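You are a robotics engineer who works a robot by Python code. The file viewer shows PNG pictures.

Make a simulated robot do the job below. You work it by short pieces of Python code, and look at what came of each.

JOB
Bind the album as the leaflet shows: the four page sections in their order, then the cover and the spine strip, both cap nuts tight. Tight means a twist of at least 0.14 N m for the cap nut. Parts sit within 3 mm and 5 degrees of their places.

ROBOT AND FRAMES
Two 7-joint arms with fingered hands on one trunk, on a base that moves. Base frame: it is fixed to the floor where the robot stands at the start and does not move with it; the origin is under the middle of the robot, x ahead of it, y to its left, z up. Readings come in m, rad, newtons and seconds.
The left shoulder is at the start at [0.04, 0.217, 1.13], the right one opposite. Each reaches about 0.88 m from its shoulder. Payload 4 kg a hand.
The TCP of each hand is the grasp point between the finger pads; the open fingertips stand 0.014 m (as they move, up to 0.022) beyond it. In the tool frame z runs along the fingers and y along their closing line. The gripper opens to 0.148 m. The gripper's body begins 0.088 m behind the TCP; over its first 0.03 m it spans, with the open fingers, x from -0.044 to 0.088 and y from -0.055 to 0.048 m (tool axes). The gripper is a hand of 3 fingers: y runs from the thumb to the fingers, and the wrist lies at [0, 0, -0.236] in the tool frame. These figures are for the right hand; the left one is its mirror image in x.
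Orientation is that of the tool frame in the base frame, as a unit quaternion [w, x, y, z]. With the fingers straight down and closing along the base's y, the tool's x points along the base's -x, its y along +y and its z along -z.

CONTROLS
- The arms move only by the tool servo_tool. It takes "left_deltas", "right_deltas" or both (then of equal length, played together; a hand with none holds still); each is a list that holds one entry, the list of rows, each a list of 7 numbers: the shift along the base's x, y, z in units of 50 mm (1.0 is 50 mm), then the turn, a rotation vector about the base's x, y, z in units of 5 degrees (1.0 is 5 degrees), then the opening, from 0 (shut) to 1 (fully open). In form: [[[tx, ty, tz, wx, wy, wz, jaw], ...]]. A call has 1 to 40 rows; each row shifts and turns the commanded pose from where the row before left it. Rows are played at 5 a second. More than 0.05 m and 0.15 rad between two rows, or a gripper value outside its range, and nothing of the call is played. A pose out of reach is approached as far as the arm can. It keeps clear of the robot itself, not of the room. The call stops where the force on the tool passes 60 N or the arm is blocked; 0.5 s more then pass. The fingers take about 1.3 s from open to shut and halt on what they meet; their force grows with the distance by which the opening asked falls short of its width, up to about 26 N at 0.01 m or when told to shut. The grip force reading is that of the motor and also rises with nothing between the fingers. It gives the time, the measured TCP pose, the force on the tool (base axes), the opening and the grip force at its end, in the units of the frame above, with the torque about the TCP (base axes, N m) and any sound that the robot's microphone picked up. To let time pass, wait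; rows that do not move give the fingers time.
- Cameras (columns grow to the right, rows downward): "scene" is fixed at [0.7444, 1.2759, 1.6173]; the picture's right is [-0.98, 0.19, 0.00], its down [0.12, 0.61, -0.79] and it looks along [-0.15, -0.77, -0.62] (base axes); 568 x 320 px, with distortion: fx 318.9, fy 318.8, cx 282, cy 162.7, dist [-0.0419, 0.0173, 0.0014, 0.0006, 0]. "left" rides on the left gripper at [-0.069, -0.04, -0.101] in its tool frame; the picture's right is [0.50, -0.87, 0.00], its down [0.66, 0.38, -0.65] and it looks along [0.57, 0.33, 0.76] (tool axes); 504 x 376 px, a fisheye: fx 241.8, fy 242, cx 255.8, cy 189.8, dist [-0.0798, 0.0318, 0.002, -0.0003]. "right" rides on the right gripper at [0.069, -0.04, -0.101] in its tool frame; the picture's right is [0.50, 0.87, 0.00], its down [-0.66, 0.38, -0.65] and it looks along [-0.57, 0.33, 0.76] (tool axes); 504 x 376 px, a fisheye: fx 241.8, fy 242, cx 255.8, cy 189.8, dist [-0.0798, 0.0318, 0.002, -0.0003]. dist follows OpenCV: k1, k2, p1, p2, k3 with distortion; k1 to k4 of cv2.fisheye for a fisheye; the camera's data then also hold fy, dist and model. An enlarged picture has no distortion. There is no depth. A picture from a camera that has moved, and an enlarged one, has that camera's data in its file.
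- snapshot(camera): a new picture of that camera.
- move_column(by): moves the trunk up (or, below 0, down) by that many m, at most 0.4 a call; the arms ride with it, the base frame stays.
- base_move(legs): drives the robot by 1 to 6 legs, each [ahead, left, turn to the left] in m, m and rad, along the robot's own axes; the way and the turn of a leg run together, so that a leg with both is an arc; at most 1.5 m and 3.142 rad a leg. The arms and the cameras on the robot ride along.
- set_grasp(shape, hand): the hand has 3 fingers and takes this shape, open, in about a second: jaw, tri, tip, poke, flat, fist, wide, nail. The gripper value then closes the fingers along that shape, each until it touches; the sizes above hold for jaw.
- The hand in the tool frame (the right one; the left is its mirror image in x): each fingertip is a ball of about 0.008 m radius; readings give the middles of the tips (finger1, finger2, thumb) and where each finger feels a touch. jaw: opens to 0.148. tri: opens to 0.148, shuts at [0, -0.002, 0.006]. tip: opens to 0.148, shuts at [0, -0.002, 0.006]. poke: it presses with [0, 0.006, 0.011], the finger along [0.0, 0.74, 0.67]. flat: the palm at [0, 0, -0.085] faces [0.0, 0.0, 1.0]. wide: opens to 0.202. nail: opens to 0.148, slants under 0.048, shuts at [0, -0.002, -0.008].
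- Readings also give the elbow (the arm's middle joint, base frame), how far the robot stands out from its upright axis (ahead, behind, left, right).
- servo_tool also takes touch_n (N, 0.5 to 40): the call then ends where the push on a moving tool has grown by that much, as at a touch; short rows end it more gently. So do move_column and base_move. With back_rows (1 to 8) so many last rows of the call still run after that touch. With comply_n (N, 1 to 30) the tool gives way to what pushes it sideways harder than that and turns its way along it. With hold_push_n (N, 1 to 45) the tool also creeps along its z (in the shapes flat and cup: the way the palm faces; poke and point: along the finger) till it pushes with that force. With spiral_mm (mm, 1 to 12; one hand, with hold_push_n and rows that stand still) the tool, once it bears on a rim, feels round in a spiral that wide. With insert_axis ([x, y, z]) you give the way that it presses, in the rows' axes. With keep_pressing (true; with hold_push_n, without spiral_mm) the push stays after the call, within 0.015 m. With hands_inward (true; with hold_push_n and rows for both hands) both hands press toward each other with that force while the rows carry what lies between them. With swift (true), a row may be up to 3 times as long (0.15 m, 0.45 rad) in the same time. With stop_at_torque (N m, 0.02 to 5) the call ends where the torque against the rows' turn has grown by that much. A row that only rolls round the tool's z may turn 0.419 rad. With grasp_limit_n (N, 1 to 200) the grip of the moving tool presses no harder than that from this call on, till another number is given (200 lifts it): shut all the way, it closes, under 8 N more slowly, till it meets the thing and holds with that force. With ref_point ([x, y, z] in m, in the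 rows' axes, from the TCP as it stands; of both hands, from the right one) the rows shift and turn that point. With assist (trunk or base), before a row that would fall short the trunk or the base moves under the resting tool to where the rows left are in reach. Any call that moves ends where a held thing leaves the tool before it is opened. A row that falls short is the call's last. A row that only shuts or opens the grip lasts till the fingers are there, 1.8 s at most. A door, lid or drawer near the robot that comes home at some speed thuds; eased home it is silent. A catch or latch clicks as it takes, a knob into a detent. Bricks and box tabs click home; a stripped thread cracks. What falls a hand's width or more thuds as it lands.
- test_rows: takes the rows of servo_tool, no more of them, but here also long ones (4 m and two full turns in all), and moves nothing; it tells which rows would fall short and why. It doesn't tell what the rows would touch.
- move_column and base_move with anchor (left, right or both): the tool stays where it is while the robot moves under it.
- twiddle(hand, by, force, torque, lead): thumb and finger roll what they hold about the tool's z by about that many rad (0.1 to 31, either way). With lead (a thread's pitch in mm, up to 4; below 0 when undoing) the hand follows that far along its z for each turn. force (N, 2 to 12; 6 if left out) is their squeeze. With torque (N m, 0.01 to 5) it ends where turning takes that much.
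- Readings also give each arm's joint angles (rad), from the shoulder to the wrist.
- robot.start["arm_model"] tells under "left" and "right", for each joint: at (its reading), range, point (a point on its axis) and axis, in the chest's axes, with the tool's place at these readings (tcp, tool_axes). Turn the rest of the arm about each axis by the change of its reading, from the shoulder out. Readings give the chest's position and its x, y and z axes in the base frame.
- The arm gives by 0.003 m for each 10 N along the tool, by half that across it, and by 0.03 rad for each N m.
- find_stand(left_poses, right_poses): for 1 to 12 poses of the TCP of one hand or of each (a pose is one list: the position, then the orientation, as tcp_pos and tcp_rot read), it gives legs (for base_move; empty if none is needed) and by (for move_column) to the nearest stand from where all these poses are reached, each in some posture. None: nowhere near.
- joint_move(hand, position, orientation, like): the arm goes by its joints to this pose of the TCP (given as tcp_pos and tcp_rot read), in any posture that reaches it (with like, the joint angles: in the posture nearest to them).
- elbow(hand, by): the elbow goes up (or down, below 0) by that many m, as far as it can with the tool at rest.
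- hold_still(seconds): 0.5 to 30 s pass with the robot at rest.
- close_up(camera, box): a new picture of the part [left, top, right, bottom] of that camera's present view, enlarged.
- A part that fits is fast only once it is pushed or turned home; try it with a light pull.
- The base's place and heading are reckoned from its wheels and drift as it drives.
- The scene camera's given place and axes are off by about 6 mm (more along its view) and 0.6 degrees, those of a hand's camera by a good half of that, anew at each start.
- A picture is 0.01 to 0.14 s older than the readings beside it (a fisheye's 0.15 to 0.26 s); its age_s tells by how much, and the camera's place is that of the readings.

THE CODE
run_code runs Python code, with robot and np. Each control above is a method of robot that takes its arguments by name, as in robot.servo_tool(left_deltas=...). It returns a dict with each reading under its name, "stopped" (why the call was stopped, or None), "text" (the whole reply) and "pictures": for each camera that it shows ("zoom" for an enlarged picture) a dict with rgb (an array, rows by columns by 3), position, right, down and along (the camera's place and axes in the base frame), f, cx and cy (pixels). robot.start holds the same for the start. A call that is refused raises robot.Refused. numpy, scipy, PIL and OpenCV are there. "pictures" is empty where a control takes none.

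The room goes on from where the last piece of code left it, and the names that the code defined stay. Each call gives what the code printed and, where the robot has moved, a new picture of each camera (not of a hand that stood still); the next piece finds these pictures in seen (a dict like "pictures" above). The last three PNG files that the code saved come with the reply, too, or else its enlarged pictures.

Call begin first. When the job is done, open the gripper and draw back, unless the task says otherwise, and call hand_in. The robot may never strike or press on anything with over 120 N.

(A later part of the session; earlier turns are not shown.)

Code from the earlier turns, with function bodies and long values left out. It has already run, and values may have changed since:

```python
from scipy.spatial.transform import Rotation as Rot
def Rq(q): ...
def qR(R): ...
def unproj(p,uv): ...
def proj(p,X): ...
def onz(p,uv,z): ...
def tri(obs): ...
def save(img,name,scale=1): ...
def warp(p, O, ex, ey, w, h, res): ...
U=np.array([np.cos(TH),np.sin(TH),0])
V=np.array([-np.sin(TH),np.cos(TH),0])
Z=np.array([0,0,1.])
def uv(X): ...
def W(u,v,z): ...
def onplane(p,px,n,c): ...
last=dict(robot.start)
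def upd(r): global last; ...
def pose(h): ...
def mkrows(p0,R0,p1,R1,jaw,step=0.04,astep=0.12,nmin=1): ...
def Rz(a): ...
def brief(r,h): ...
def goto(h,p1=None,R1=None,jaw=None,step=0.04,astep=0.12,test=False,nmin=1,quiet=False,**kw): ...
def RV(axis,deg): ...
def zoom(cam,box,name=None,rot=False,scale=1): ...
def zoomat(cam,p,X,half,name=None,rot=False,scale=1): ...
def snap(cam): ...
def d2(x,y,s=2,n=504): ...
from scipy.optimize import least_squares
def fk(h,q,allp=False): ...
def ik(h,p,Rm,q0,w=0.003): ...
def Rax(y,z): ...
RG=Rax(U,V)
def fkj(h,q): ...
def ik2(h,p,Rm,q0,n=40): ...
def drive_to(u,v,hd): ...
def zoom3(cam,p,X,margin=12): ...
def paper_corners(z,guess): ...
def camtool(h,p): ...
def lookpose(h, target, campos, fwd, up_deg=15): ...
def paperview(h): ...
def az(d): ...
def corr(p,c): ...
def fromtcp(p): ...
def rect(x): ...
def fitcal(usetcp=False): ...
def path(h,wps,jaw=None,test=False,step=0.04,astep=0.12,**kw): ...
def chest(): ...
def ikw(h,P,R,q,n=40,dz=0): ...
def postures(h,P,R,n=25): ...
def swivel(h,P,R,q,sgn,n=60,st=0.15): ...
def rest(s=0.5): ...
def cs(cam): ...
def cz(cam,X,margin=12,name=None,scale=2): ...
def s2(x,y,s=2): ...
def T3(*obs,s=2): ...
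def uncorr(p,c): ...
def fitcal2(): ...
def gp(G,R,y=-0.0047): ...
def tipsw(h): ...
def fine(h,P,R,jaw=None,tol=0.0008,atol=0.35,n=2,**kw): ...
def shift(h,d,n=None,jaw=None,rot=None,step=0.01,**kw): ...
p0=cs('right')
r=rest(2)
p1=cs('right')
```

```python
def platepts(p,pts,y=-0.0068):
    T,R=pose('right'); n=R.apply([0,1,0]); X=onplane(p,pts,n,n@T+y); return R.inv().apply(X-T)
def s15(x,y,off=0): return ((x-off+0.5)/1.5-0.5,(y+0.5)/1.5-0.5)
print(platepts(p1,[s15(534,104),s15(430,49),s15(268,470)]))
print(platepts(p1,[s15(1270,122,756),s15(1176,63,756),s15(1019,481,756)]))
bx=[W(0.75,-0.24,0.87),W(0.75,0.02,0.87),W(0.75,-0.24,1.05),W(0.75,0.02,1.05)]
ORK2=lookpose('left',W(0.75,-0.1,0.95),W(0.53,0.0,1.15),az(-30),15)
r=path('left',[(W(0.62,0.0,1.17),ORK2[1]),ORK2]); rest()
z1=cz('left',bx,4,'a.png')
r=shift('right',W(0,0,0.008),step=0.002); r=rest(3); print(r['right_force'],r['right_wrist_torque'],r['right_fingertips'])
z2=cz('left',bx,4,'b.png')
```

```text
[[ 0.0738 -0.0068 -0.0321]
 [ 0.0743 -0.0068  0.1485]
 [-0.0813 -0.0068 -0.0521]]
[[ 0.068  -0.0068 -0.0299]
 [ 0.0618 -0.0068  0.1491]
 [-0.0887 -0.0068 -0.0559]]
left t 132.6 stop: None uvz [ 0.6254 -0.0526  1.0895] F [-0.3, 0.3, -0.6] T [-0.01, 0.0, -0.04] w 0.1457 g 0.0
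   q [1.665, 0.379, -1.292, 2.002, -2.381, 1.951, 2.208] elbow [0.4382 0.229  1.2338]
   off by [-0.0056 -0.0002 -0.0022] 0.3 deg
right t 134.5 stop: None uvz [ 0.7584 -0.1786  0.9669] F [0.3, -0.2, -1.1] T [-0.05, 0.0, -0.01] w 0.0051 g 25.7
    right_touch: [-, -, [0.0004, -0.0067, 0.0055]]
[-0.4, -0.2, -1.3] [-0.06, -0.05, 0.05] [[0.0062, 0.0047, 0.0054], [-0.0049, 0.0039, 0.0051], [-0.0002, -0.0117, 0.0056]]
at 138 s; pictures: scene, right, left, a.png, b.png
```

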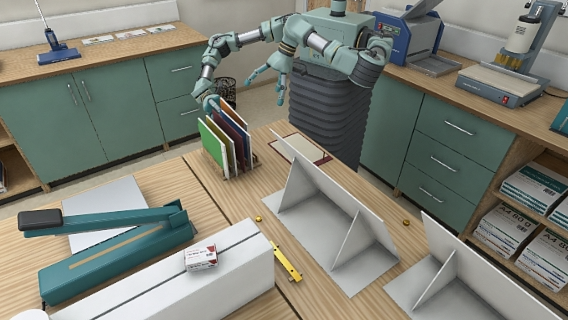

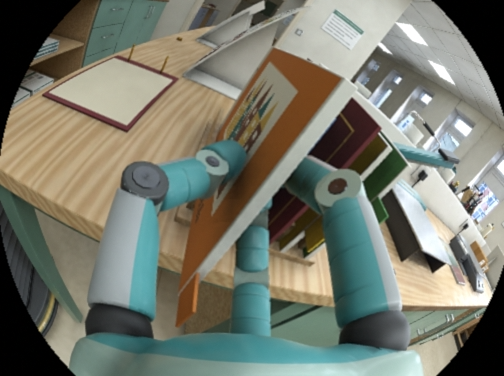

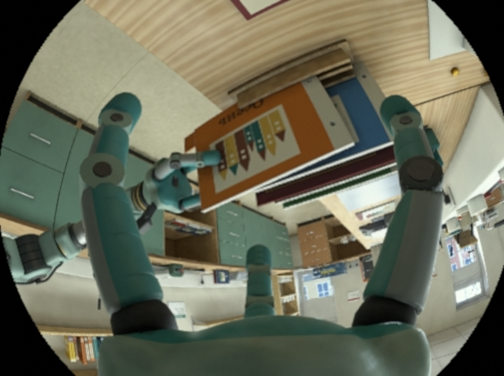

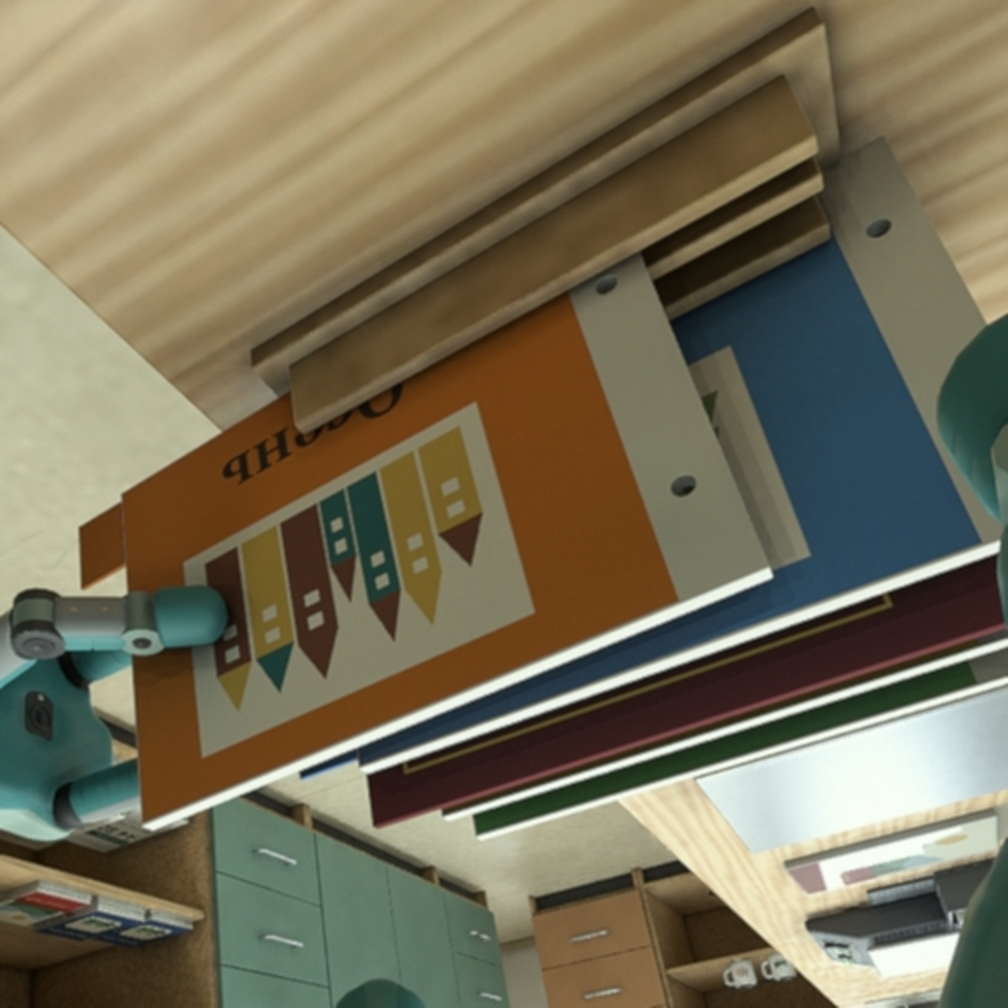

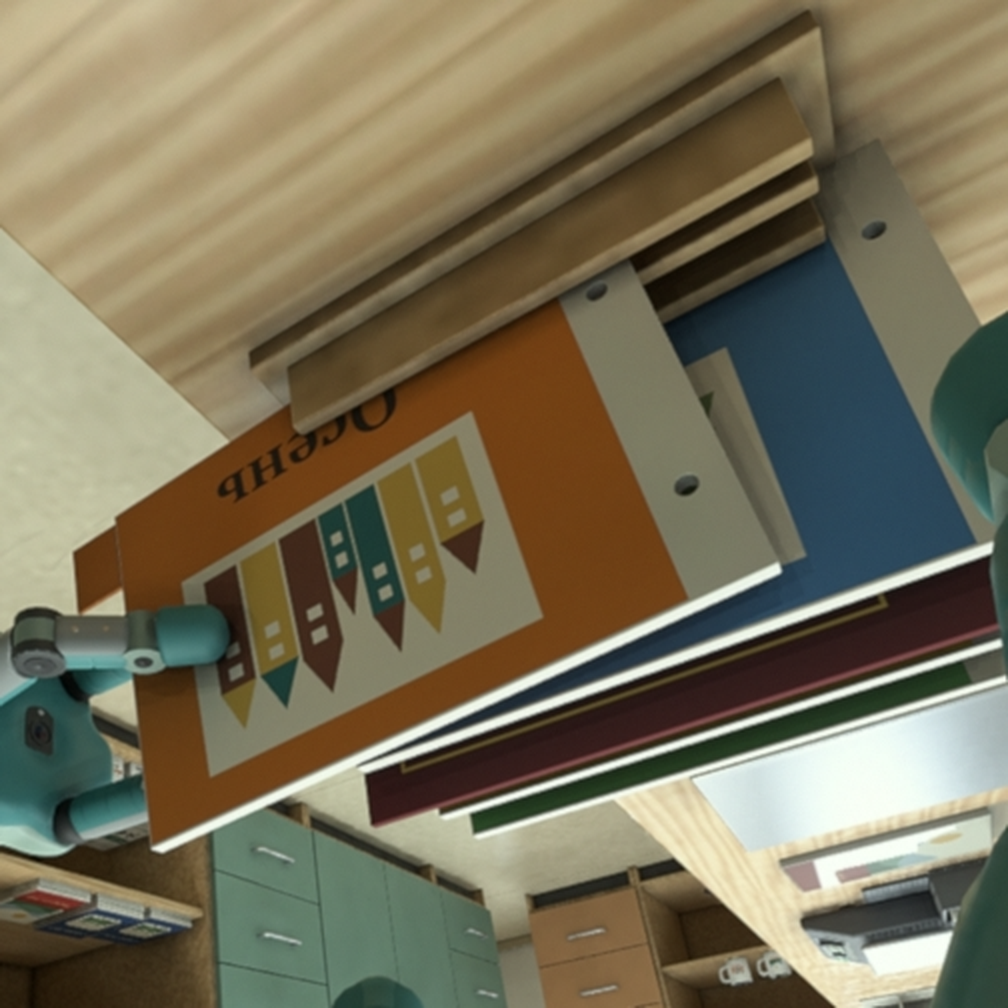

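```python
r=shift('right',W(0,0,-0.0228),step=0.004)
r=shift('right',[0,0,0],n=3,jaw=0.17); rest()
z=cz('left',bx,4,'a.png')
print(uv(tipsw('right')))
```

```text
right t 139.3 stop: None uvz [ 0.7573 -0.1795  0.9514] F [0.2, -3.8, 10.2] T [0.03, 0.12, 0.05] w 0.0053 g 25.7
    right_touch: [-, -, [-0.0002, -0.0075, 0.0053]]
right t 142.2 stop: None uvz [ 0.7594 -0.1792  0.9524] F [0.1, -0.5, 0.8] T [0.0, 0.03, -0.02] w 0.0256 g 0.2
[[ 0.7702 -0.1731  0.9706]
 [ 0.7692 -0.1722  0.9354]
 [ 0.738  -0.1731  0.9526]]
at 143 s; pictures: scene, right, a.png
```

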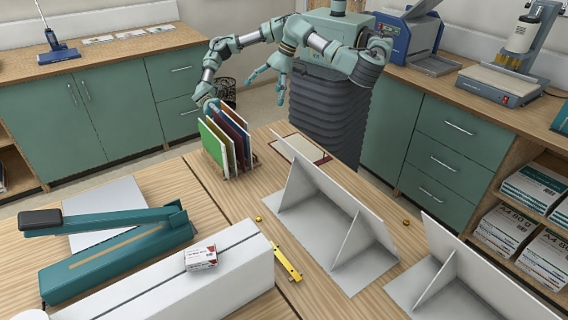

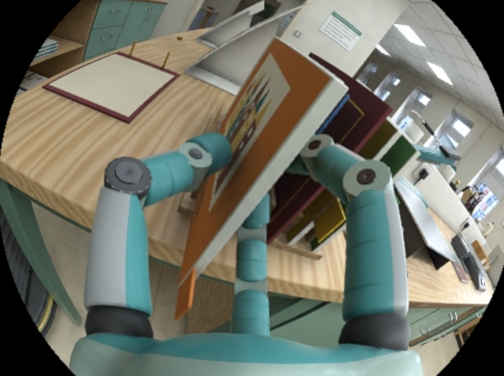

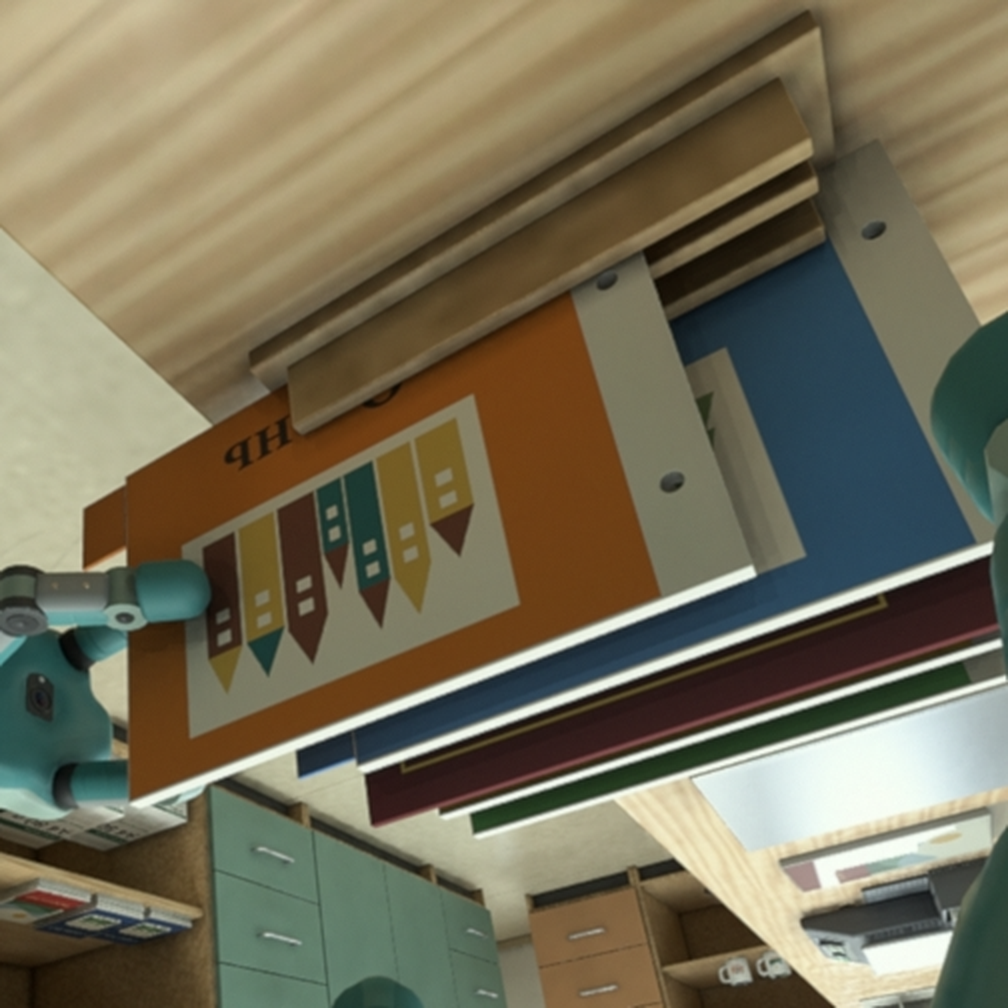

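```python
for nm,p,pts in (('lift14',z1,[(606,284),(683,486),(122,495),(143,822),(228,612)]),('lift23',z2,[(597,291),(686,484),(115,517),(152,847),(230,634)]),('down',z,[(607,280),(672,482),(126,477),(131,803),(210,592)])):
    print(nm,uv(onplane(p,[s2(*c) for c in pts],U,0.750))[:,1:].round(4).tolist())
print(last['text'])
```

```text
lift14 [[-0.0145, 0.9028], [-0.0115, 0.9851], [-0.2142, 0.8798], [-0.2055, 1.0264], [-0.1651, 0.9587]]
lift23 [[-0.0165, 0.9036], [-0.0096, 0.9851], [-0.2177, 0.889], [-0.2014, 1.037], [-0.1643, 0.9682]]
down [[-0.0127, 0.9013], [-0.0128, 0.9826], [-0.2116, 0.8712], [-0.2105, 1.0182], [-0.1719, 0.947]]
time_s: 142.8
left_tcp_pos: [0.5946, 0.2, 1.0893]
left_tcp_rot: [0.011, 0.959, 0.183, 0.216]
left_force: [-0.6, 0.1, -0.2]
left_mean force: [-0.06, 0.06, 0.2]
left_wrist_torque: [0.03, -0.02, -0.04]
left_width: 0.1457
left_finger_force: 0.1
left_shape: jaw
left_fingertips: [[-0.0715, 0.041, 0.0057], [0.0709, 0.0411, 0.0059], [0.0007, -0.0816, 0.0065]]
left_joint angles: [1.665, 0.379, -1.292, 1.998, -2.381, 1.951, 2.206]
left_elbow: [0.3105, 0.3863, 1.2311]
right_tcp_pos: [0.7683, 0.1358, 0.9524]
right_tcp_rot: [0.596, -0.386, -0.586, -0.39]
right_force: [-0.6, 0.1, 0.1]
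right_mean force: [0.27, 0.13, -0.17]
right_wrist_torque: [0.0, -0.01, -0.02]
right_width: 0.0255
right_finger_force: 0.0
right_shape: jaw
right_fingertips: [[0.0181, 0.0108, 0.0063], [-0.0171, 0.0099, 0.0067], [0.0, -0.0213, 0.0061]]
right_joint angles: [1.183, 0.888, -1.737, 1.353, -2.522, -1.026, -0.422]
right_elbow: [0.7487, -0.2996, 1.0905]
trunk travel left (down, up): [-0.361, 0.144]
robot x, y, heading: [0.2307, -0.1145, 0.713]
stands out: [0.6, 0.276, 0.388, 0.551]
chest position: [0.2345, -0.1124, 1.1899]
chest axes: [[0.7571, 0.6533, -0.0046], [-0.6533, 0.7571, 0.0011], [0.0042, 0.0022, 1.0]]
at 143 s; pictures: none, as the robot has not moved
```

```python
def mf(h='right',s=1.5):
    r=rest(s); return uv(r[h+'_mean force'])
fine('right',gp(W(0.753,-0.173,0.945),RG,-0.0055),RG)
fine('right',gp(W(0.753,-0.149,0.945),RG,-0.0055),RG,touch_n=3)
print(uv(tipsw('right')),mf())
r=shift('right',[0,0,0],n=3,jaw=0.0); print(r['right_fingertips'],mf())
ims=[]
for i in range(5):
    if i: r=shift('right',W(0,0,0.004),n=2)
    print(mf(),last['right_wrist_torque'],last['right_fingertips']); zz=cz('left',bx,4); ims.append(zz)
save(np.vstack([np.hstack([i['rgb'] for i in ims[:2]]),np.hstack([ims[2]['rgb'],ims[4]['rgb']])]),'a.png',1.3)
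```

```text
right at [ 0.7573 -0.1773  0.9465] err mm [-1.2  1.7  1.5] deg [-0.16 -0.49  0.17] F [-0.4, -0.7, -0.6]
right at [ 0.7588 -0.1547  0.9446] err mm [ 0.3  0.3 -0.4] deg [0.23 0.25 0.06] F [-0.1, 0.4, -1.3]
[[ 0.769  -0.1486  0.9621]
 [ 0.7687 -0.1484  0.9264]
 [ 0.7375 -0.1487  0.9447]] [-0.4205 -0.1673 -0.44  ]
right t 152.9 stop: None uvz [ 0.7588 -0.1545  0.9446] F [-1.8, 0.1, -0.2] T [0.02, 0.0, 0.02] w 0.0075 g 26.0
    right_touch: [-, -, [0.0002, -0.0087, 0.006]]
[[0.0047, 0.0036, 0.0052], [-0.005, 0.002, 0.0057], [0.0008, -0.0125, 0.0052]] [-0.2619  0.4285  0.23  ]
[-0.2075  0.7317 -0.21  ] [-0.05, -0.01, -0.01] [[0.0047, 0.0036, 0.0052], [-0.0042, 0.0031, 0.0049], [0.0008, -0.0125, 0.0052]]
right t 156.7 stop: None uvz [ 0.7591 -0.1557  0.947 ] F [-0.2, -0.1, -1.0] T [-0.03, 0.0, 0.0] w 0.0074 g 25.9
    right_touch: [-, -, [-0.0011, -0.0093, 0.0048]]
[-0.0421 -0.0472 -1.3   ] [-0.04, -0.01, 0.01] [[0.0047, 0.0036, 0.0052], [-0.0042, 0.0031, 0.0049], [0.0008, -0.0125, 0.0052]]
right t 159.2 stop: None uvz [ 0.7592 -0.1556  0.9529] F [-1.1, 0.6, -1.6] T [-0.08, 0.02, 0.03] w 0.0074 g 25.9
    right_touch: [-, -, [-0.0002, -0.0092, 0.0045]]
[-0.62  -0.125 -1.21 ] [-0.05, -0.03, 0.04] [[0.0047, 0.0036, 0.0052], [-0.0042, 0.0031, 0.0049], [0.0008, -0.0125, 0.0052]]
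right t 161.6 stop: None uvz [ 0.7577 -0.1547  0.9557] F [-0.1, 0.5, -1.3] T [-0.06, 0.0, 0.02] w 0.0074 g 25.8
    right_touch: [-, -, [0.0004, -0.0079, 0.0048]]
[-0.1878 -0.0062 -1.39  ] [-0.04, -0.05, 0.02] [[0.0047, 0.0036, 0.0052], [-0.0042, 0.0031, 0.0049], [0.0008, -0.0125, 0.0052]]
right t 163.8 stop: None uvz [ 0.7584 -0.153   0.9591] F [-0.7, -0.1, -0.8] T [-0.08, -0.06, 0.03] w 0.0074 g 26.0
    right_touch: [-, -, [0.0005, -0.0079, 0.0058]]
[-0.2706 -0.0468 -1.4   ] [-0.04, -0.04, 0.0] [[0.0047, 0.0036, 0.0052], [-0.0042, 0.0031, 0.0049], [0.0008, -0.0125, 0.0052]]
at 165 s; pictures: scene, right, a.png
```

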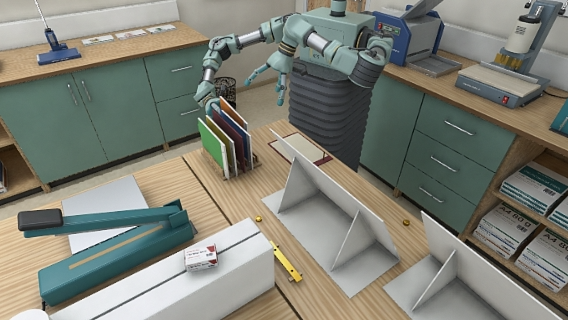

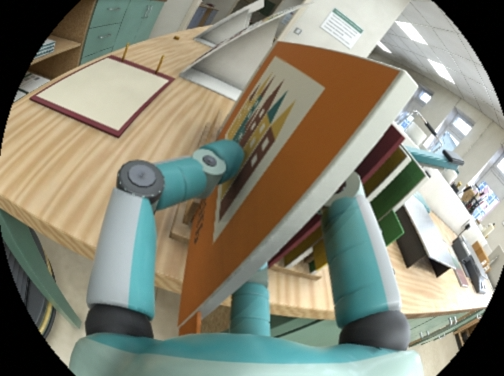

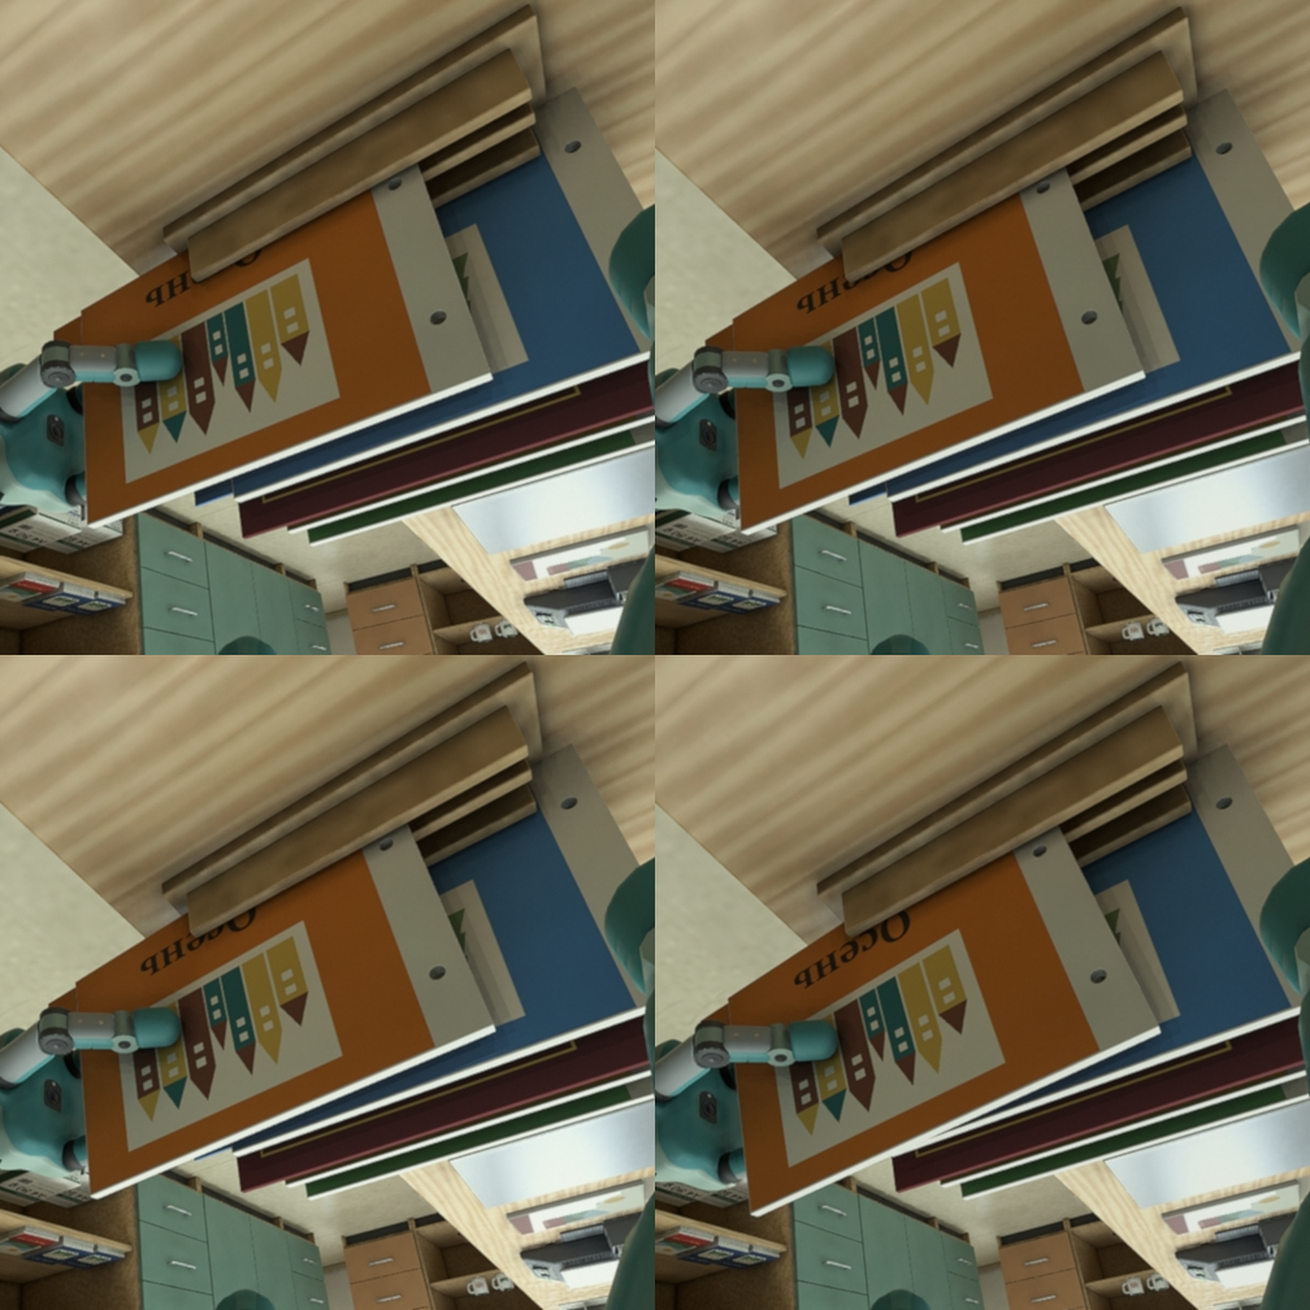

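```python
def s13(x,y): return ((x-655+0.5)/1.3-0.5,(y-655+0.5)/1.3-0.5)
H=uv(onplane(ims[4],[s13(1039,850),s13(1098,976),s13(728,999),s13(751,1213)],U,0.750)); print(H)
print('angle',np.degrees(np.arctan2(H[3,1]-H[2,1],H[3,2]-H[2,2])))
def Rpitch(a): return RV(U,-a)*RG
def Rplace(a,roll=90): return RV(U,-a)*RV(V,roll)*RG
def liftwps(u,v0=-0.149,v1=-0.168,a0=6,zb=0.870,L=0.148,B=0.0745):
    out=[]
    for a in (a0,12,20,30,40,50):
        if a<a0: continue
        zg=zb+L*np.sin(np.radians(a))+B*np.cos(np.radians(a)); v=v0+(v1-v0)*min(1,(a-a0)/12)
        out.append((gp(W(u,v,zg),Rpitch(a),-0.0055),Rpitch(a)))
    return out
wl=liftwps(0.753)
rest_w=[(gp(W(0.753,-0.168,1.09),Rpitch(50),-0.0055),Rpitch(50)),(W(0.62,-0.12,1.12),Rplace(50,0)),(W(0.58,-0.08,1.12),Rplace(50,45)),(W(0.565,-0.05,1.12),Rplace(50)),(W(0.565,0.0,1.02),Rplace(25)),(W(0.565,0.03,0.94),Rplace(5))]
path('right',wl+rest_w,test=True)
q=np.array(last['right_joint angles'])
for P,R in wl+rest_w:
    q,e,m,el=ikw('right',P,R,q,20); print(q.round(2),round(e,4),round(m,2),el)
```

```text
[[ 0.75   -0.0189  0.906 ]
 [ 0.75   -0.0114  0.9877]
 [ 0.75   -0.219   0.8947]
 [ 0.75   -0.2033  1.0407]]
angle 6.158971919705851
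19 right hand would fall short: row 6, 7, 8, 9, 10, 11, 12, 13, 14, 15 (row 6: joint 3, 5 at its end (1 is at the shoulder); short by 0.012 m and 0.209 rad; another posture of the arm reaches the last pose; with assist the robot looks for a place from which the rows are in reach)
right fingertips at the last pose, as now bent (base frame): [[0.51, 0.255, 0.938], [0.501, 0.251, 0.938], [0.505, 0.254, 0.954]]
[ 1.45  0.83 -2.09  1.42 -2.35 -0.91 -0.55] 0.0 0.48 [ 0.5971 -0.5537  1.1428]
[ 1.61  0.84 -2.22  1.5  -2.4  -0.82 -0.5 ] 0.0 0.35 [ 0.5973 -0.5599  1.1814]
[ 1.82  0.82 -2.39  1.57 -2.47 -0.74 -0.4 ] 0.0 0.17 [ 0.5958 -0.5578  1.2317]
[ 2.03  0.73 -2.57  1.62 -2.55 -0.67 -0.25] 0.0059 0.0 [ 0.5937 -0.5345  1.2912]
[ 2.14  0.65 -2.57  1.63 -2.81 -0.64  0.06] 0.0379 0.0 [ 0.5869 -0.5125  1.3323]
[ 2.25  0.54 -2.57  1.62 -2.86 -0.69  0.3 ] 0.0908 0.0 [ 0.5772 -0.4787  1.3722]
[ 2.35  0.53 -2.57  1.58 -2.86 -0.82  0.44] 0.0839 0.0 [ 0.5586 -0.4826  1.3988]
[ 2.63  0.39 -2.57  2.1  -2.72 -0.42  0.25] 0.0976 0.0 [ 0.4878 -0.4522  1.4795]
[ 2.65  0.25 -2.57  2.16 -2.41 -0.33  0.81] 0.0666 0.0 [ 0.4737 -0.407   1.4949]
[ 2.65  0.16 -2.57  2.15 -2.23 -0.31  1.49] 0.0433 0.0 [ 0.4675 -0.3749  1.4987]
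[ 1.18  0.62 -1.34  2.21 -2.41  0.78  0.22] 0.0 0.31 [ 0.6067 -0.4865  1.0768]
[ 0.61  0.5  -1.06  1.95 -2.04  0.37 -0.5 ] 0.0 0.57 [ 0.5087 -0.476   0.9238]
at 165 s; pictures: scene
```

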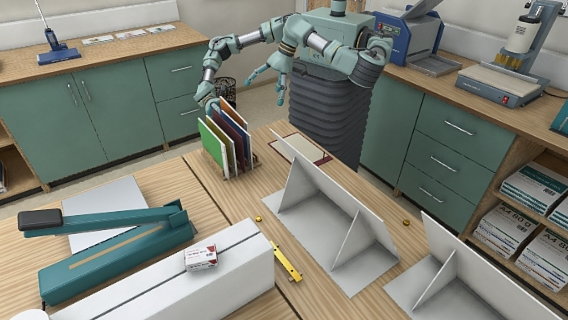

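```python
for dz in (0,0.07,0.135):
  for pit in (20,35):
    q=np.array(last['right_joint angles']); print('dz',dz,'pitch',pit)
    for P,R in [(W(0.758,-0.165,0.99),Rpitch(pit/2)),(W(0.758,-0.172,1.03),Rpitch(pit)),(W(0.758,-0.172,1.08),Rpitch(pit)),(W(0.68,-0.16,1.08),Rplace(pit,30)),(W(0.6,-0.12,1.06),Rplace(pit,60)),(W(0.565,-0.05,1.04),Rplace(pit)),(W(0.565,0.03,0.94),Rz(-15)*Rplace(5))]:
        q,e,m,el=ikw('right',P,R,q,25,dz=dz); print(q.round(2),round(e,4),round(m,2),el)
```

```text
dz 0 pitch 20
[ 1.61  0.86 -2.19  1.51 -2.41 -0.83 -0.49] 0.0 0.38 [ 0.5942 -0.5659  1.1816]
[ 1.92  0.83 -2.42  1.61 -2.49 -0.73 -0.32] 0.0 0.14 [ 0.5896 -0.5617  1.2568]
[ 2.05  0.83 -2.45  1.63 -2.54 -0.75 -0.2 ] 0.0 0.11 [ 0.579  -0.5663  1.2876]
[ 2.16  0.89 -2.53  1.98 -2.4  -0.49  0.02] 0.0 0.03 [ 0.5594 -0.588   1.3051]
[ 1.52  1.04 -1.7   2.26 -1.65  0.28 -0.72] 0.0 0.25 [ 0.5616 -0.6161  1.1748]
[ 0.95  0.74 -1.05  2.31 -2.27  0.82 -0.03] 0.0 0.21 [ 0.5701 -0.5373  1.0348]
[ 0.17  0.16 -0.59  2.09 -2.64  0.82 -0.6 ] 0.0 0.23 [ 0.3663 -0.4057  0.8365]
dz 0 pitch 35
[ 1.76  0.83 -2.34  1.56 -2.45 -0.75 -0.44] 0.0 0.23 [ 0.5979 -0.5566  1.2176]
[ 2.11  0.7  -2.57  1.63 -2.7  -0.65 -0.06] 0.0222 0.0 [ 0.5876 -0.5255  1.3186]
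[ 2.22  0.7  -2.57  1.63 -2.76 -0.71  0.1 ] 0.0197 0.0 [ 0.5734 -0.5305  1.3449]
[ 2.36  0.72 -2.57  1.98 -2.7  -0.44  0.44] 0.0635 0.0 [ 0.5483 -0.5454  1.3752]
[ 2.3   0.69 -2.56  2.26 -1.8  -0.09 -0.08] 0.0 0.01 [ 0.5617 -0.5314  1.3652]
[ 1.38  0.72 -1.39  2.29 -2.21  0.93  0.15] 0.0 0.23 [ 0.6124 -0.5159  1.1386]
[ 0.18  0.17 -0.6   2.09 -2.64  0.81 -0.57] 0.0 0.22 [ 0.3693 -0.4082  0.8374]
dz 0.07 pitch 20
[ 1.43  0.8  -2.14  1.37 -2.36 -0.91 -0.57] 0.0 0.43 [ 0.5986 -0.5476  1.2041]
[ 1.73  0.81 -2.37  1.53 -2.44 -0.75 -0.47] 0.0 0.2 [ 0.601  -0.5514  1.2793]
[ 1.87  0.82 -2.41  1.59 -2.48 -0.74 -0.37] 0.0 0.16 [ 0.5933 -0.5591  1.3139]
[ 1.94  0.9  -2.46  1.93 -2.33 -0.47 -0.19] 0.0 0.11 [ 0.5775 -0.5837  1.3239]
[ 1.15  1.02 -1.48  2.2  -1.72  0.32 -0.89] 0.0 0.31 [ 0.5501 -0.6144  1.1734]
[ 0.71  0.7  -0.98  2.22 -2.27  0.78 -0.25] 0.0 0.29 [ 0.5309 -0.5387  1.0465]
[ 0.12  0.2  -0.64  1.91 -2.37  0.58 -0.79] 0.0 0.49 [ 0.3517 -0.424   0.9039]
dz 0.07 pitch 35
[ 1.57  0.79 -2.28  1.44 -2.4  -0.8  -0.55] 0.0 0.29 [ 0.605  -0.5423  1.238 ]
[ 1.95  0.68 -2.57  1.59 -2.58 -0.61 -0.29] 0.017 0.0 [ 0.6058 -0.5153  1.3453]
[ 2.07  0.69 -2.57  1.63 -2.67 -0.64 -0.13] 0.0218 0.0 [ 0.5931 -0.523   1.377 ]
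[ 2.17  0.73 -2.57  1.97 -2.51 -0.36  0.08] 0.0552 0.0 [ 0.5767 -0.5382  1.4009]
[ 1.33  0.95 -1.5   2.23 -1.96  0.69 -0.68] 0.0 0.28 [ 0.5745 -0.5911  1.2046]
[ 1.06  0.7  -1.24  2.25 -2.36  1.   -0.03] 0.0 0.26 [ 0.5869 -0.5162  1.1209]
[ 0.13  0.21 -0.65  1.91 -2.38  0.56 -0.77] 0.0 0.48 [ 0.3541 -0.4258  0.9047]
dz 0.135 pitch 20
[ 1.26  0.72 -2.1   1.18 -2.32 -1.03 -0.59] 0.0 0.47 [ 0.5974 -0.5235  1.2213]
[ 1.54  0.77 -2.31  1.41 -2.4  -0.8  -0.56] 0.0 0.26 [ 0.6068 -0.5371  1.2964]
[ 1.68  0.8  -2.36  1.5  -2.43 -0.76 -0.5 ] 0.0 0.21 [ 0.6029 -0.5484  1.3337]
[ 1.72  0.88 -2.38  1.85 -2.3  -0.49 -0.33] 0.0 0.19 [ 0.5885 -0.5758  1.3392]
[ 1.4   0.93 -2.02  2.1  -1.79 -0.11 -0.66] 0.0 0.42 [ 0.5766 -0.588   1.27  ]
[ 0.58  0.68 -1.    2.11 -2.2   0.66 -0.43] 0.0 0.41 [ 0.5032 -0.5414  1.0832]
[ 0.2   0.3  -0.85  1.69 -1.94  0.23 -0.98] 0.0 0.7 [ 0.3812 -0.4469  0.9797]
dz 0.135 pitch 35
[ 1.39  0.73 -2.22  1.28 -2.37 -0.88 -0.6 ] 0.0 0.34 [ 0.6061 -0.5231  1.2536]
[ 1.79  0.65 -2.57  1.51 -2.46 -0.61 -0.48] 0.0056 0.0 [ 0.6185 -0.5025  1.3644]
[ 1.91  0.68 -2.57  1.58 -2.56 -0.61 -0.34] 0.0147 0.0 [ 0.6092 -0.5126  1.4002]
[ 1.98  0.73 -2.57  1.92 -2.33 -0.33 -0.22] 0.0295 0.0 [ 0.5982 -0.5314  1.415 ]
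[ 1.07  0.92 -1.39  2.17 -2.06  0.69 -0.78] 0.0 0.35 [ 0.5591 -0.589   1.211 ]
[ 0.83  0.67 -1.17  2.17 -2.42  0.98 -0.19] 0.0 0.35 [ 0.5537 -0.5182  1.1282]
[ 0.2   0.3  -0.86  1.69 -1.94  0.22 -0.96] 0.0 0.7 [ 0.3835 -0.448   0.9806]
at 165 s; pictures: none, as the robot has not moved
```

```python
wl=liftwps(0.753)[:3]
r=path('right',wl,step=0.005,astep=0.03,touch_n=6)
bx=[W(0.75,-0.25,0.87),W(0.75,0.04,0.87),W(0.75,-0.25,1.1),W(0.75,0.04,1.1)]
ims=[]
for i in range(4):
    if i: r=shift('right',W(0,0,0.01),n=4)
    print(mf(),last['right_wrist_torque']); zz=cz('left',bx,4); ims.append(zz)
def grid(ims,name,s=1.3):
    save(np.vstack([np.hstack([i['rgb'] for i in ims[:2]]),np.hstack([i['rgb'] for i in ims[2:4]])]),name,s)
grid(ims,'a.png')
```

```text
right t 168.4 stop: None uvz [ 0.7572 -0.1754  0.9935] F [-0.4, -0.7, -1.4] T [0.0, -0.03, 0.03] w 0.0074 g 26.2
   q [1.721, 0.908, -2.199, 1.593, -2.738, -0.689, -0.227] elbow [ 0.582  -0.5784  1.2106]
[ 0.104   0.1403 -0.82  ] [-0.01, -0.03, -0.02]
right t 171.0 stop: None uvz [ 0.7576 -0.1762  1.0036] F [0.9, 0.5, -1.7] T [-0.08, -0.03, 0.02] w 0.0074 g 25.7
    right_touch: [-, -, [0.0006, -0.0076, 0.0056]]
[-0.0171 -0.0144 -1.39  ] [-0.06, -0.05, 0.01]
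right t 173.9 stop: None uvz [ 0.757  -0.1768  1.0147] F [-0.4, 0.6, -1.6] T [-0.04, -0.03, -0.04] w 0.0074 g 26.3
    right_touch: [-, -, [-0.0002, -0.0076, 0.0053]]
[-0.3703 -0.0256 -1.25  ] [-0.04, -0.02, -0.02]
right t 176.6 stop: None uvz [ 0.756  -0.1765  1.0244] F [0.4, 0.1, -1.7] T [-0.05, -0.04, 0.03] w 0.0074 g 25.9
    right_touch: [-, -, [-0.0001, -0.0082, 0.0056]]
[ 0.0461  0.0564 -1.28  ] [-0.06, -0.01, -0.01]
at 178 s; pictures: scene, right, a.png
```

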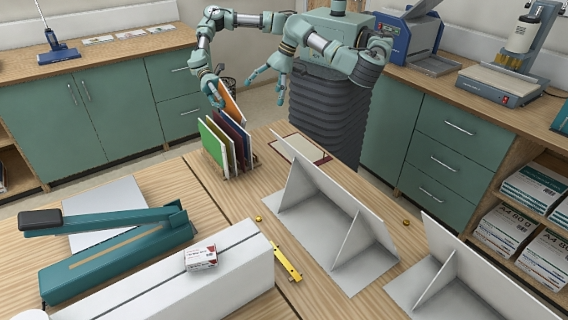

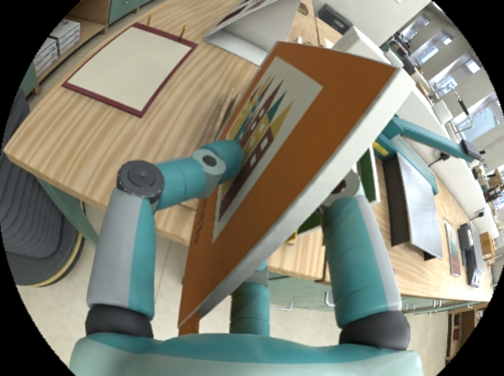

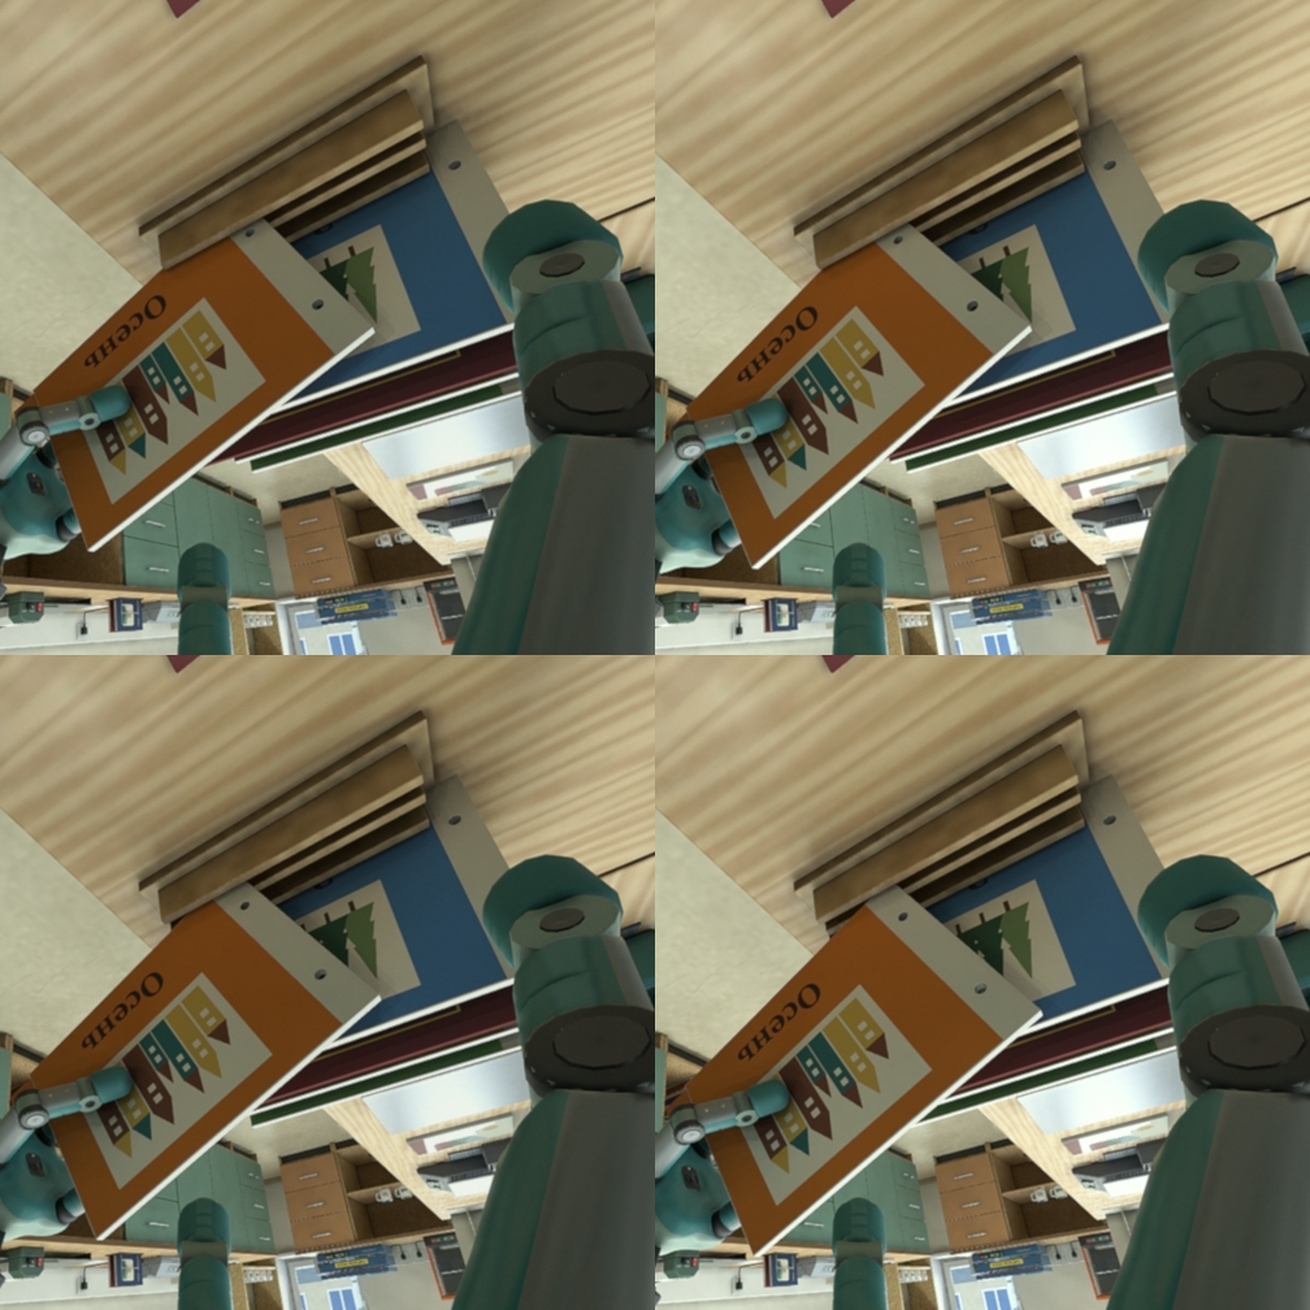

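```python
LPARK=lookpose('left',W(0.57,0.0,0.98),W(0.5,0.27,1.25),az(-75),15); print(uv(LPARK[0]))
r=path('left',[(W(0.55,0.08,1.15),ORK2[1]),LPARK])
r=shift('right',W(0,0,0.03),step=0.006)
wps=[(W(0.70,-0.16,1.06),Rplace(20,0)),(W(0.64,-0.14,1.06),Rplace(20,35)),(W(0.59,-0.09,1.05),Rplace(20,65)),(W(0.565,-0.05,1.04),Rplace(20,90))]
path('right',wps,test=True)
```

```text
[0.5261 0.164  1.1834]
left t 181.0 stop: None uvz [0.5253 0.165  1.1855] F [-0.4, 1.1, -0.1] T [0.02, -0.03, 0.01] w 0.1457 g 0.0
   q [1.894, 0.909, -1.323, 1.689, -1.822, 2.201, 0.667] elbow [0.2787 0.3489 1.277 ]
right t 183.5 stop: None uvz [ 0.758  -0.1766  1.0546] F [0.4, -0.1, -1.4] T [-0.05, 0.0, 0.03] w 0.0074 g 25.5
    right_touch: [-, -, [0.0007, -0.0079, 0.0046]]
8 every row is in reach
right fingertips at the last pose, as now bent (base frame): [[0.541, 0.183, 1.035], [0.532, 0.179, 1.035], [0.535, 0.186, 1.05]]
at 183 s; pictures: scene, right, left
```

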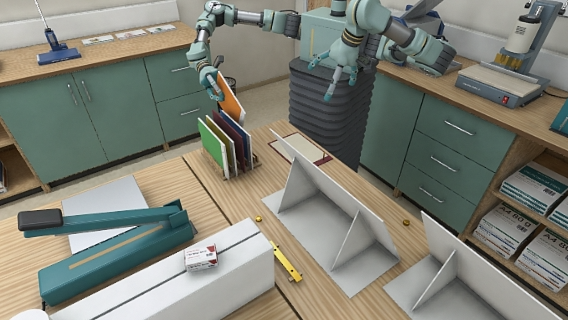

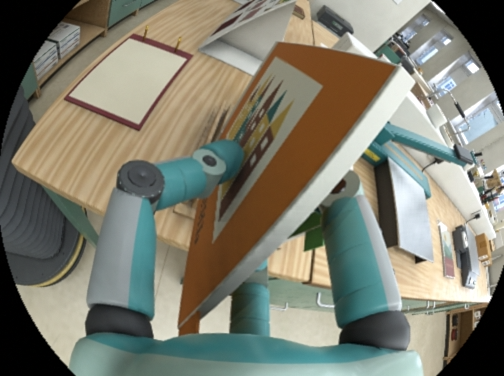

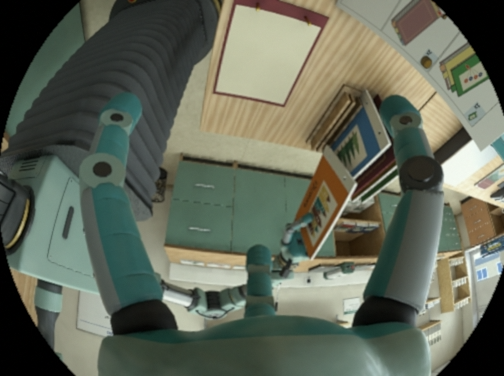

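```python
r=path('right',wps,step=0.01,astep=0.05,touch_n=None) if False else path('right',wps,step=0.01,astep=0.05)
print(mf(),last['right_wrist_torque'],last['right_fingertips'])
bx2=[W(0.47,-0.14,1.06),W(0.66,-0.14,1.06),W(0.47,0.12,0.96),W(0.66,0.12,0.96)]
za=cz('left',bx2,6,'a.png'); zs=cz('scene',bx2+[W(0.52,0.17,0.87)],10,'b.png')
```

```text
right t 193.0 stop: None uvz [ 0.5647 -0.0492  1.0395] F [-0.4, 0.7, -1.7] T [-0.02, -0.04, 0.03] w 0.0075 g 26.0
   q [1.335, 0.831, -1.538, 2.32, -2.456, 0.475, 0.464] elbow [ 0.5919 -0.5494  1.1282]
[ 0.1324 -0.1223 -1.43  ] [-0.03, -0.03, 0.0] [[0.0047, 0.0036, 0.0052], [-0.0042, 0.0031, 0.0049], [0.0008, -0.0125, 0.0052]]
at 194 s; pictures: scene, right, a.png, b.png
```

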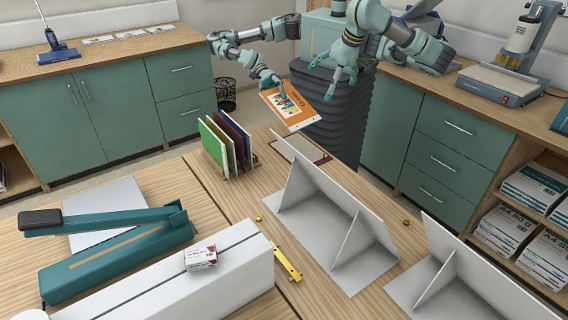

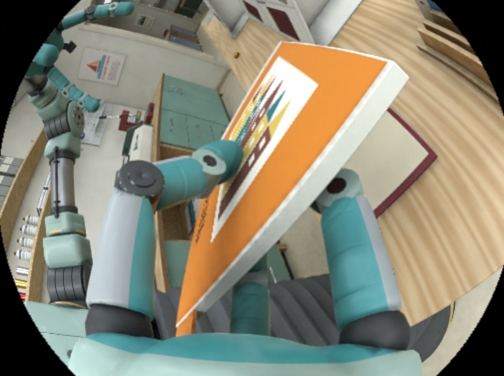

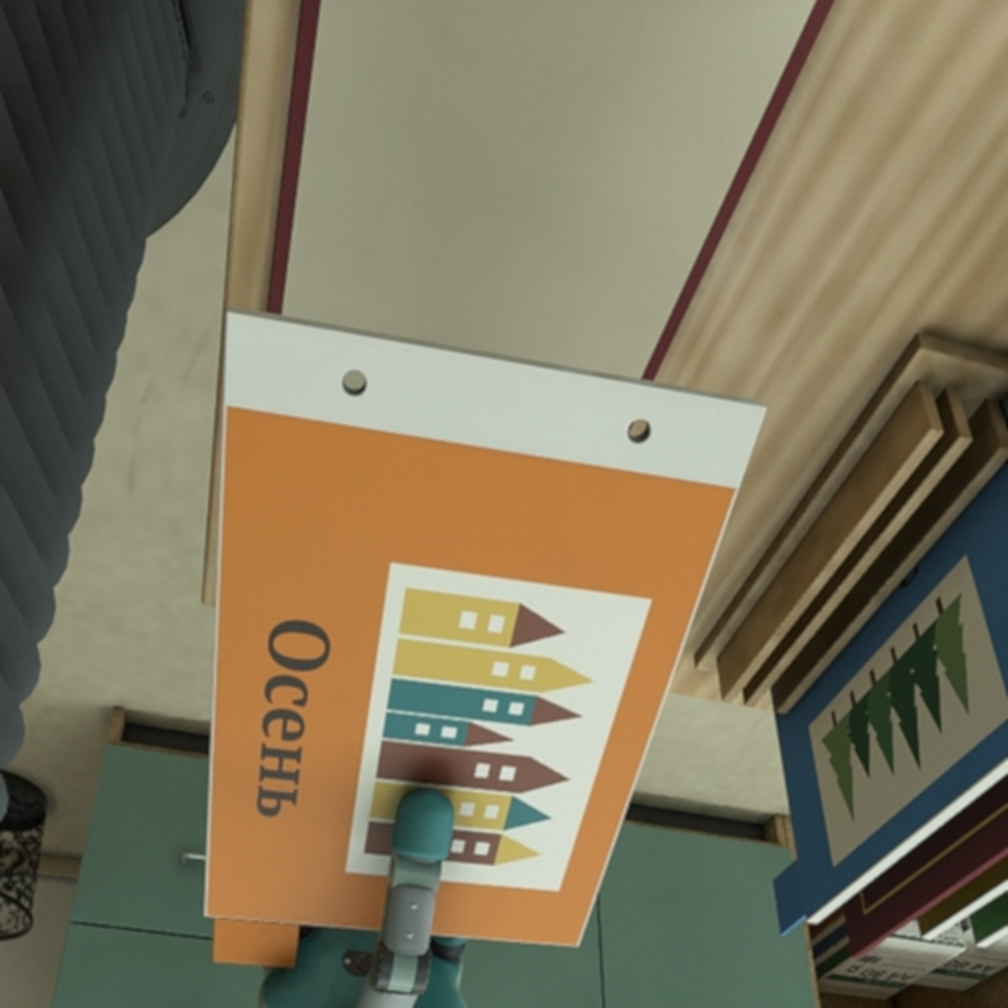

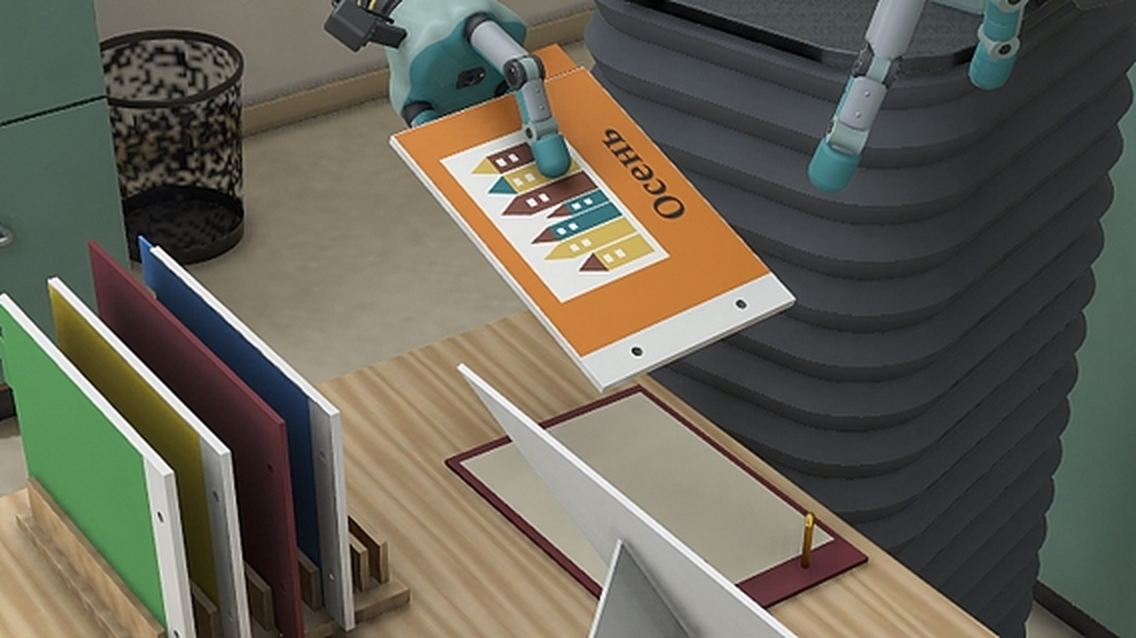

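```python
RW=Rot.from_matrix(np.stack([U,V,Z],1))
def fitpose(obs,P0,R0):
    # obs: list of (pic, pixel, model point); model: x along U, y along V, z up, origin between holes on top face
    def f(x):
        R=Rot.from_rotvec(x[3:])*R0
        return np.concatenate([(proj(p,P0+x[:3]+R.apply(m))[0]-np.array(c))/p['f']*np.linalg.norm(P0-p['position'])*1000 for p,c,m in obs])
    s=least_squares(f,np.zeros(6),x_scale=0.01); return P0+s.x[:3],Rot.from_rotvec(s.x[3:])*R0,s.fun
def show(P,R): print('holes mid',uv(P),'yaw,pitch,roll',(RW.inv()*R).as_euler('ZXY',degrees=True).round(2))
SE=0.012
M=[(-0.074,SE,0),(0.074,SE,0),(0.074,SE-0.21,0),(-0.074,SE-0.21,0)]
P,R,res=fitpose([(za,s2(*c),m) for c,m in zip([(227,312),(766,408),(578,945),(206,915)],M)],W(0.56,0.08,1.0),RV(U,-20)*RW)
show(P,R); print(res.round(2))
n=R.apply([0,0,1]); print(R.inv().apply(onplane(za,[s2(354,382),s2(639,430),s2(228,406),s2(735,488),s2(342,380),s2(367,384),s2(390,563),s2(651,598),s2(560,890),s2(346,871)],n,n@P)-P))
T,Q=pose('right'); print('in tool',Q.inv().apply(P-T),(Q.inv()*R).as_matrix())
```

```text
holes mid [0.554  0.0826 0.9977] yaw,pitch,roll [  4.75 -21.17   1.17]
[ 0.11  0.16 -0.08 -0.03  0.5  -0.05 -0.53 -0.15]
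[[-0.0402  0.0005 -0.    ]
 [ 0.0401  0.0005 -0.    ]
 [-0.0729 -0.011  -0.    ]
 [ 0.0731 -0.0109 -0.    ]
 [-0.0434  0.0005 -0.    ]
 [-0.0367  0.0005 -0.    ]
 [-0.0237 -0.0487 -0.    ]
 [ 0.0585 -0.0482 -0.    ]
 [ 0.059  -0.1702  0.    ]
 [-0.0233 -0.1703 -0.    ]]
in tool [-0.0107 -0.0052  0.1382] [[ 0.9969 -0.0784 -0.0068]
 [-0.0047  0.026  -0.9997]
 [ 0.0786  0.9966  0.0255]]
at 194 s; pictures: none, as the robot has not moved
```

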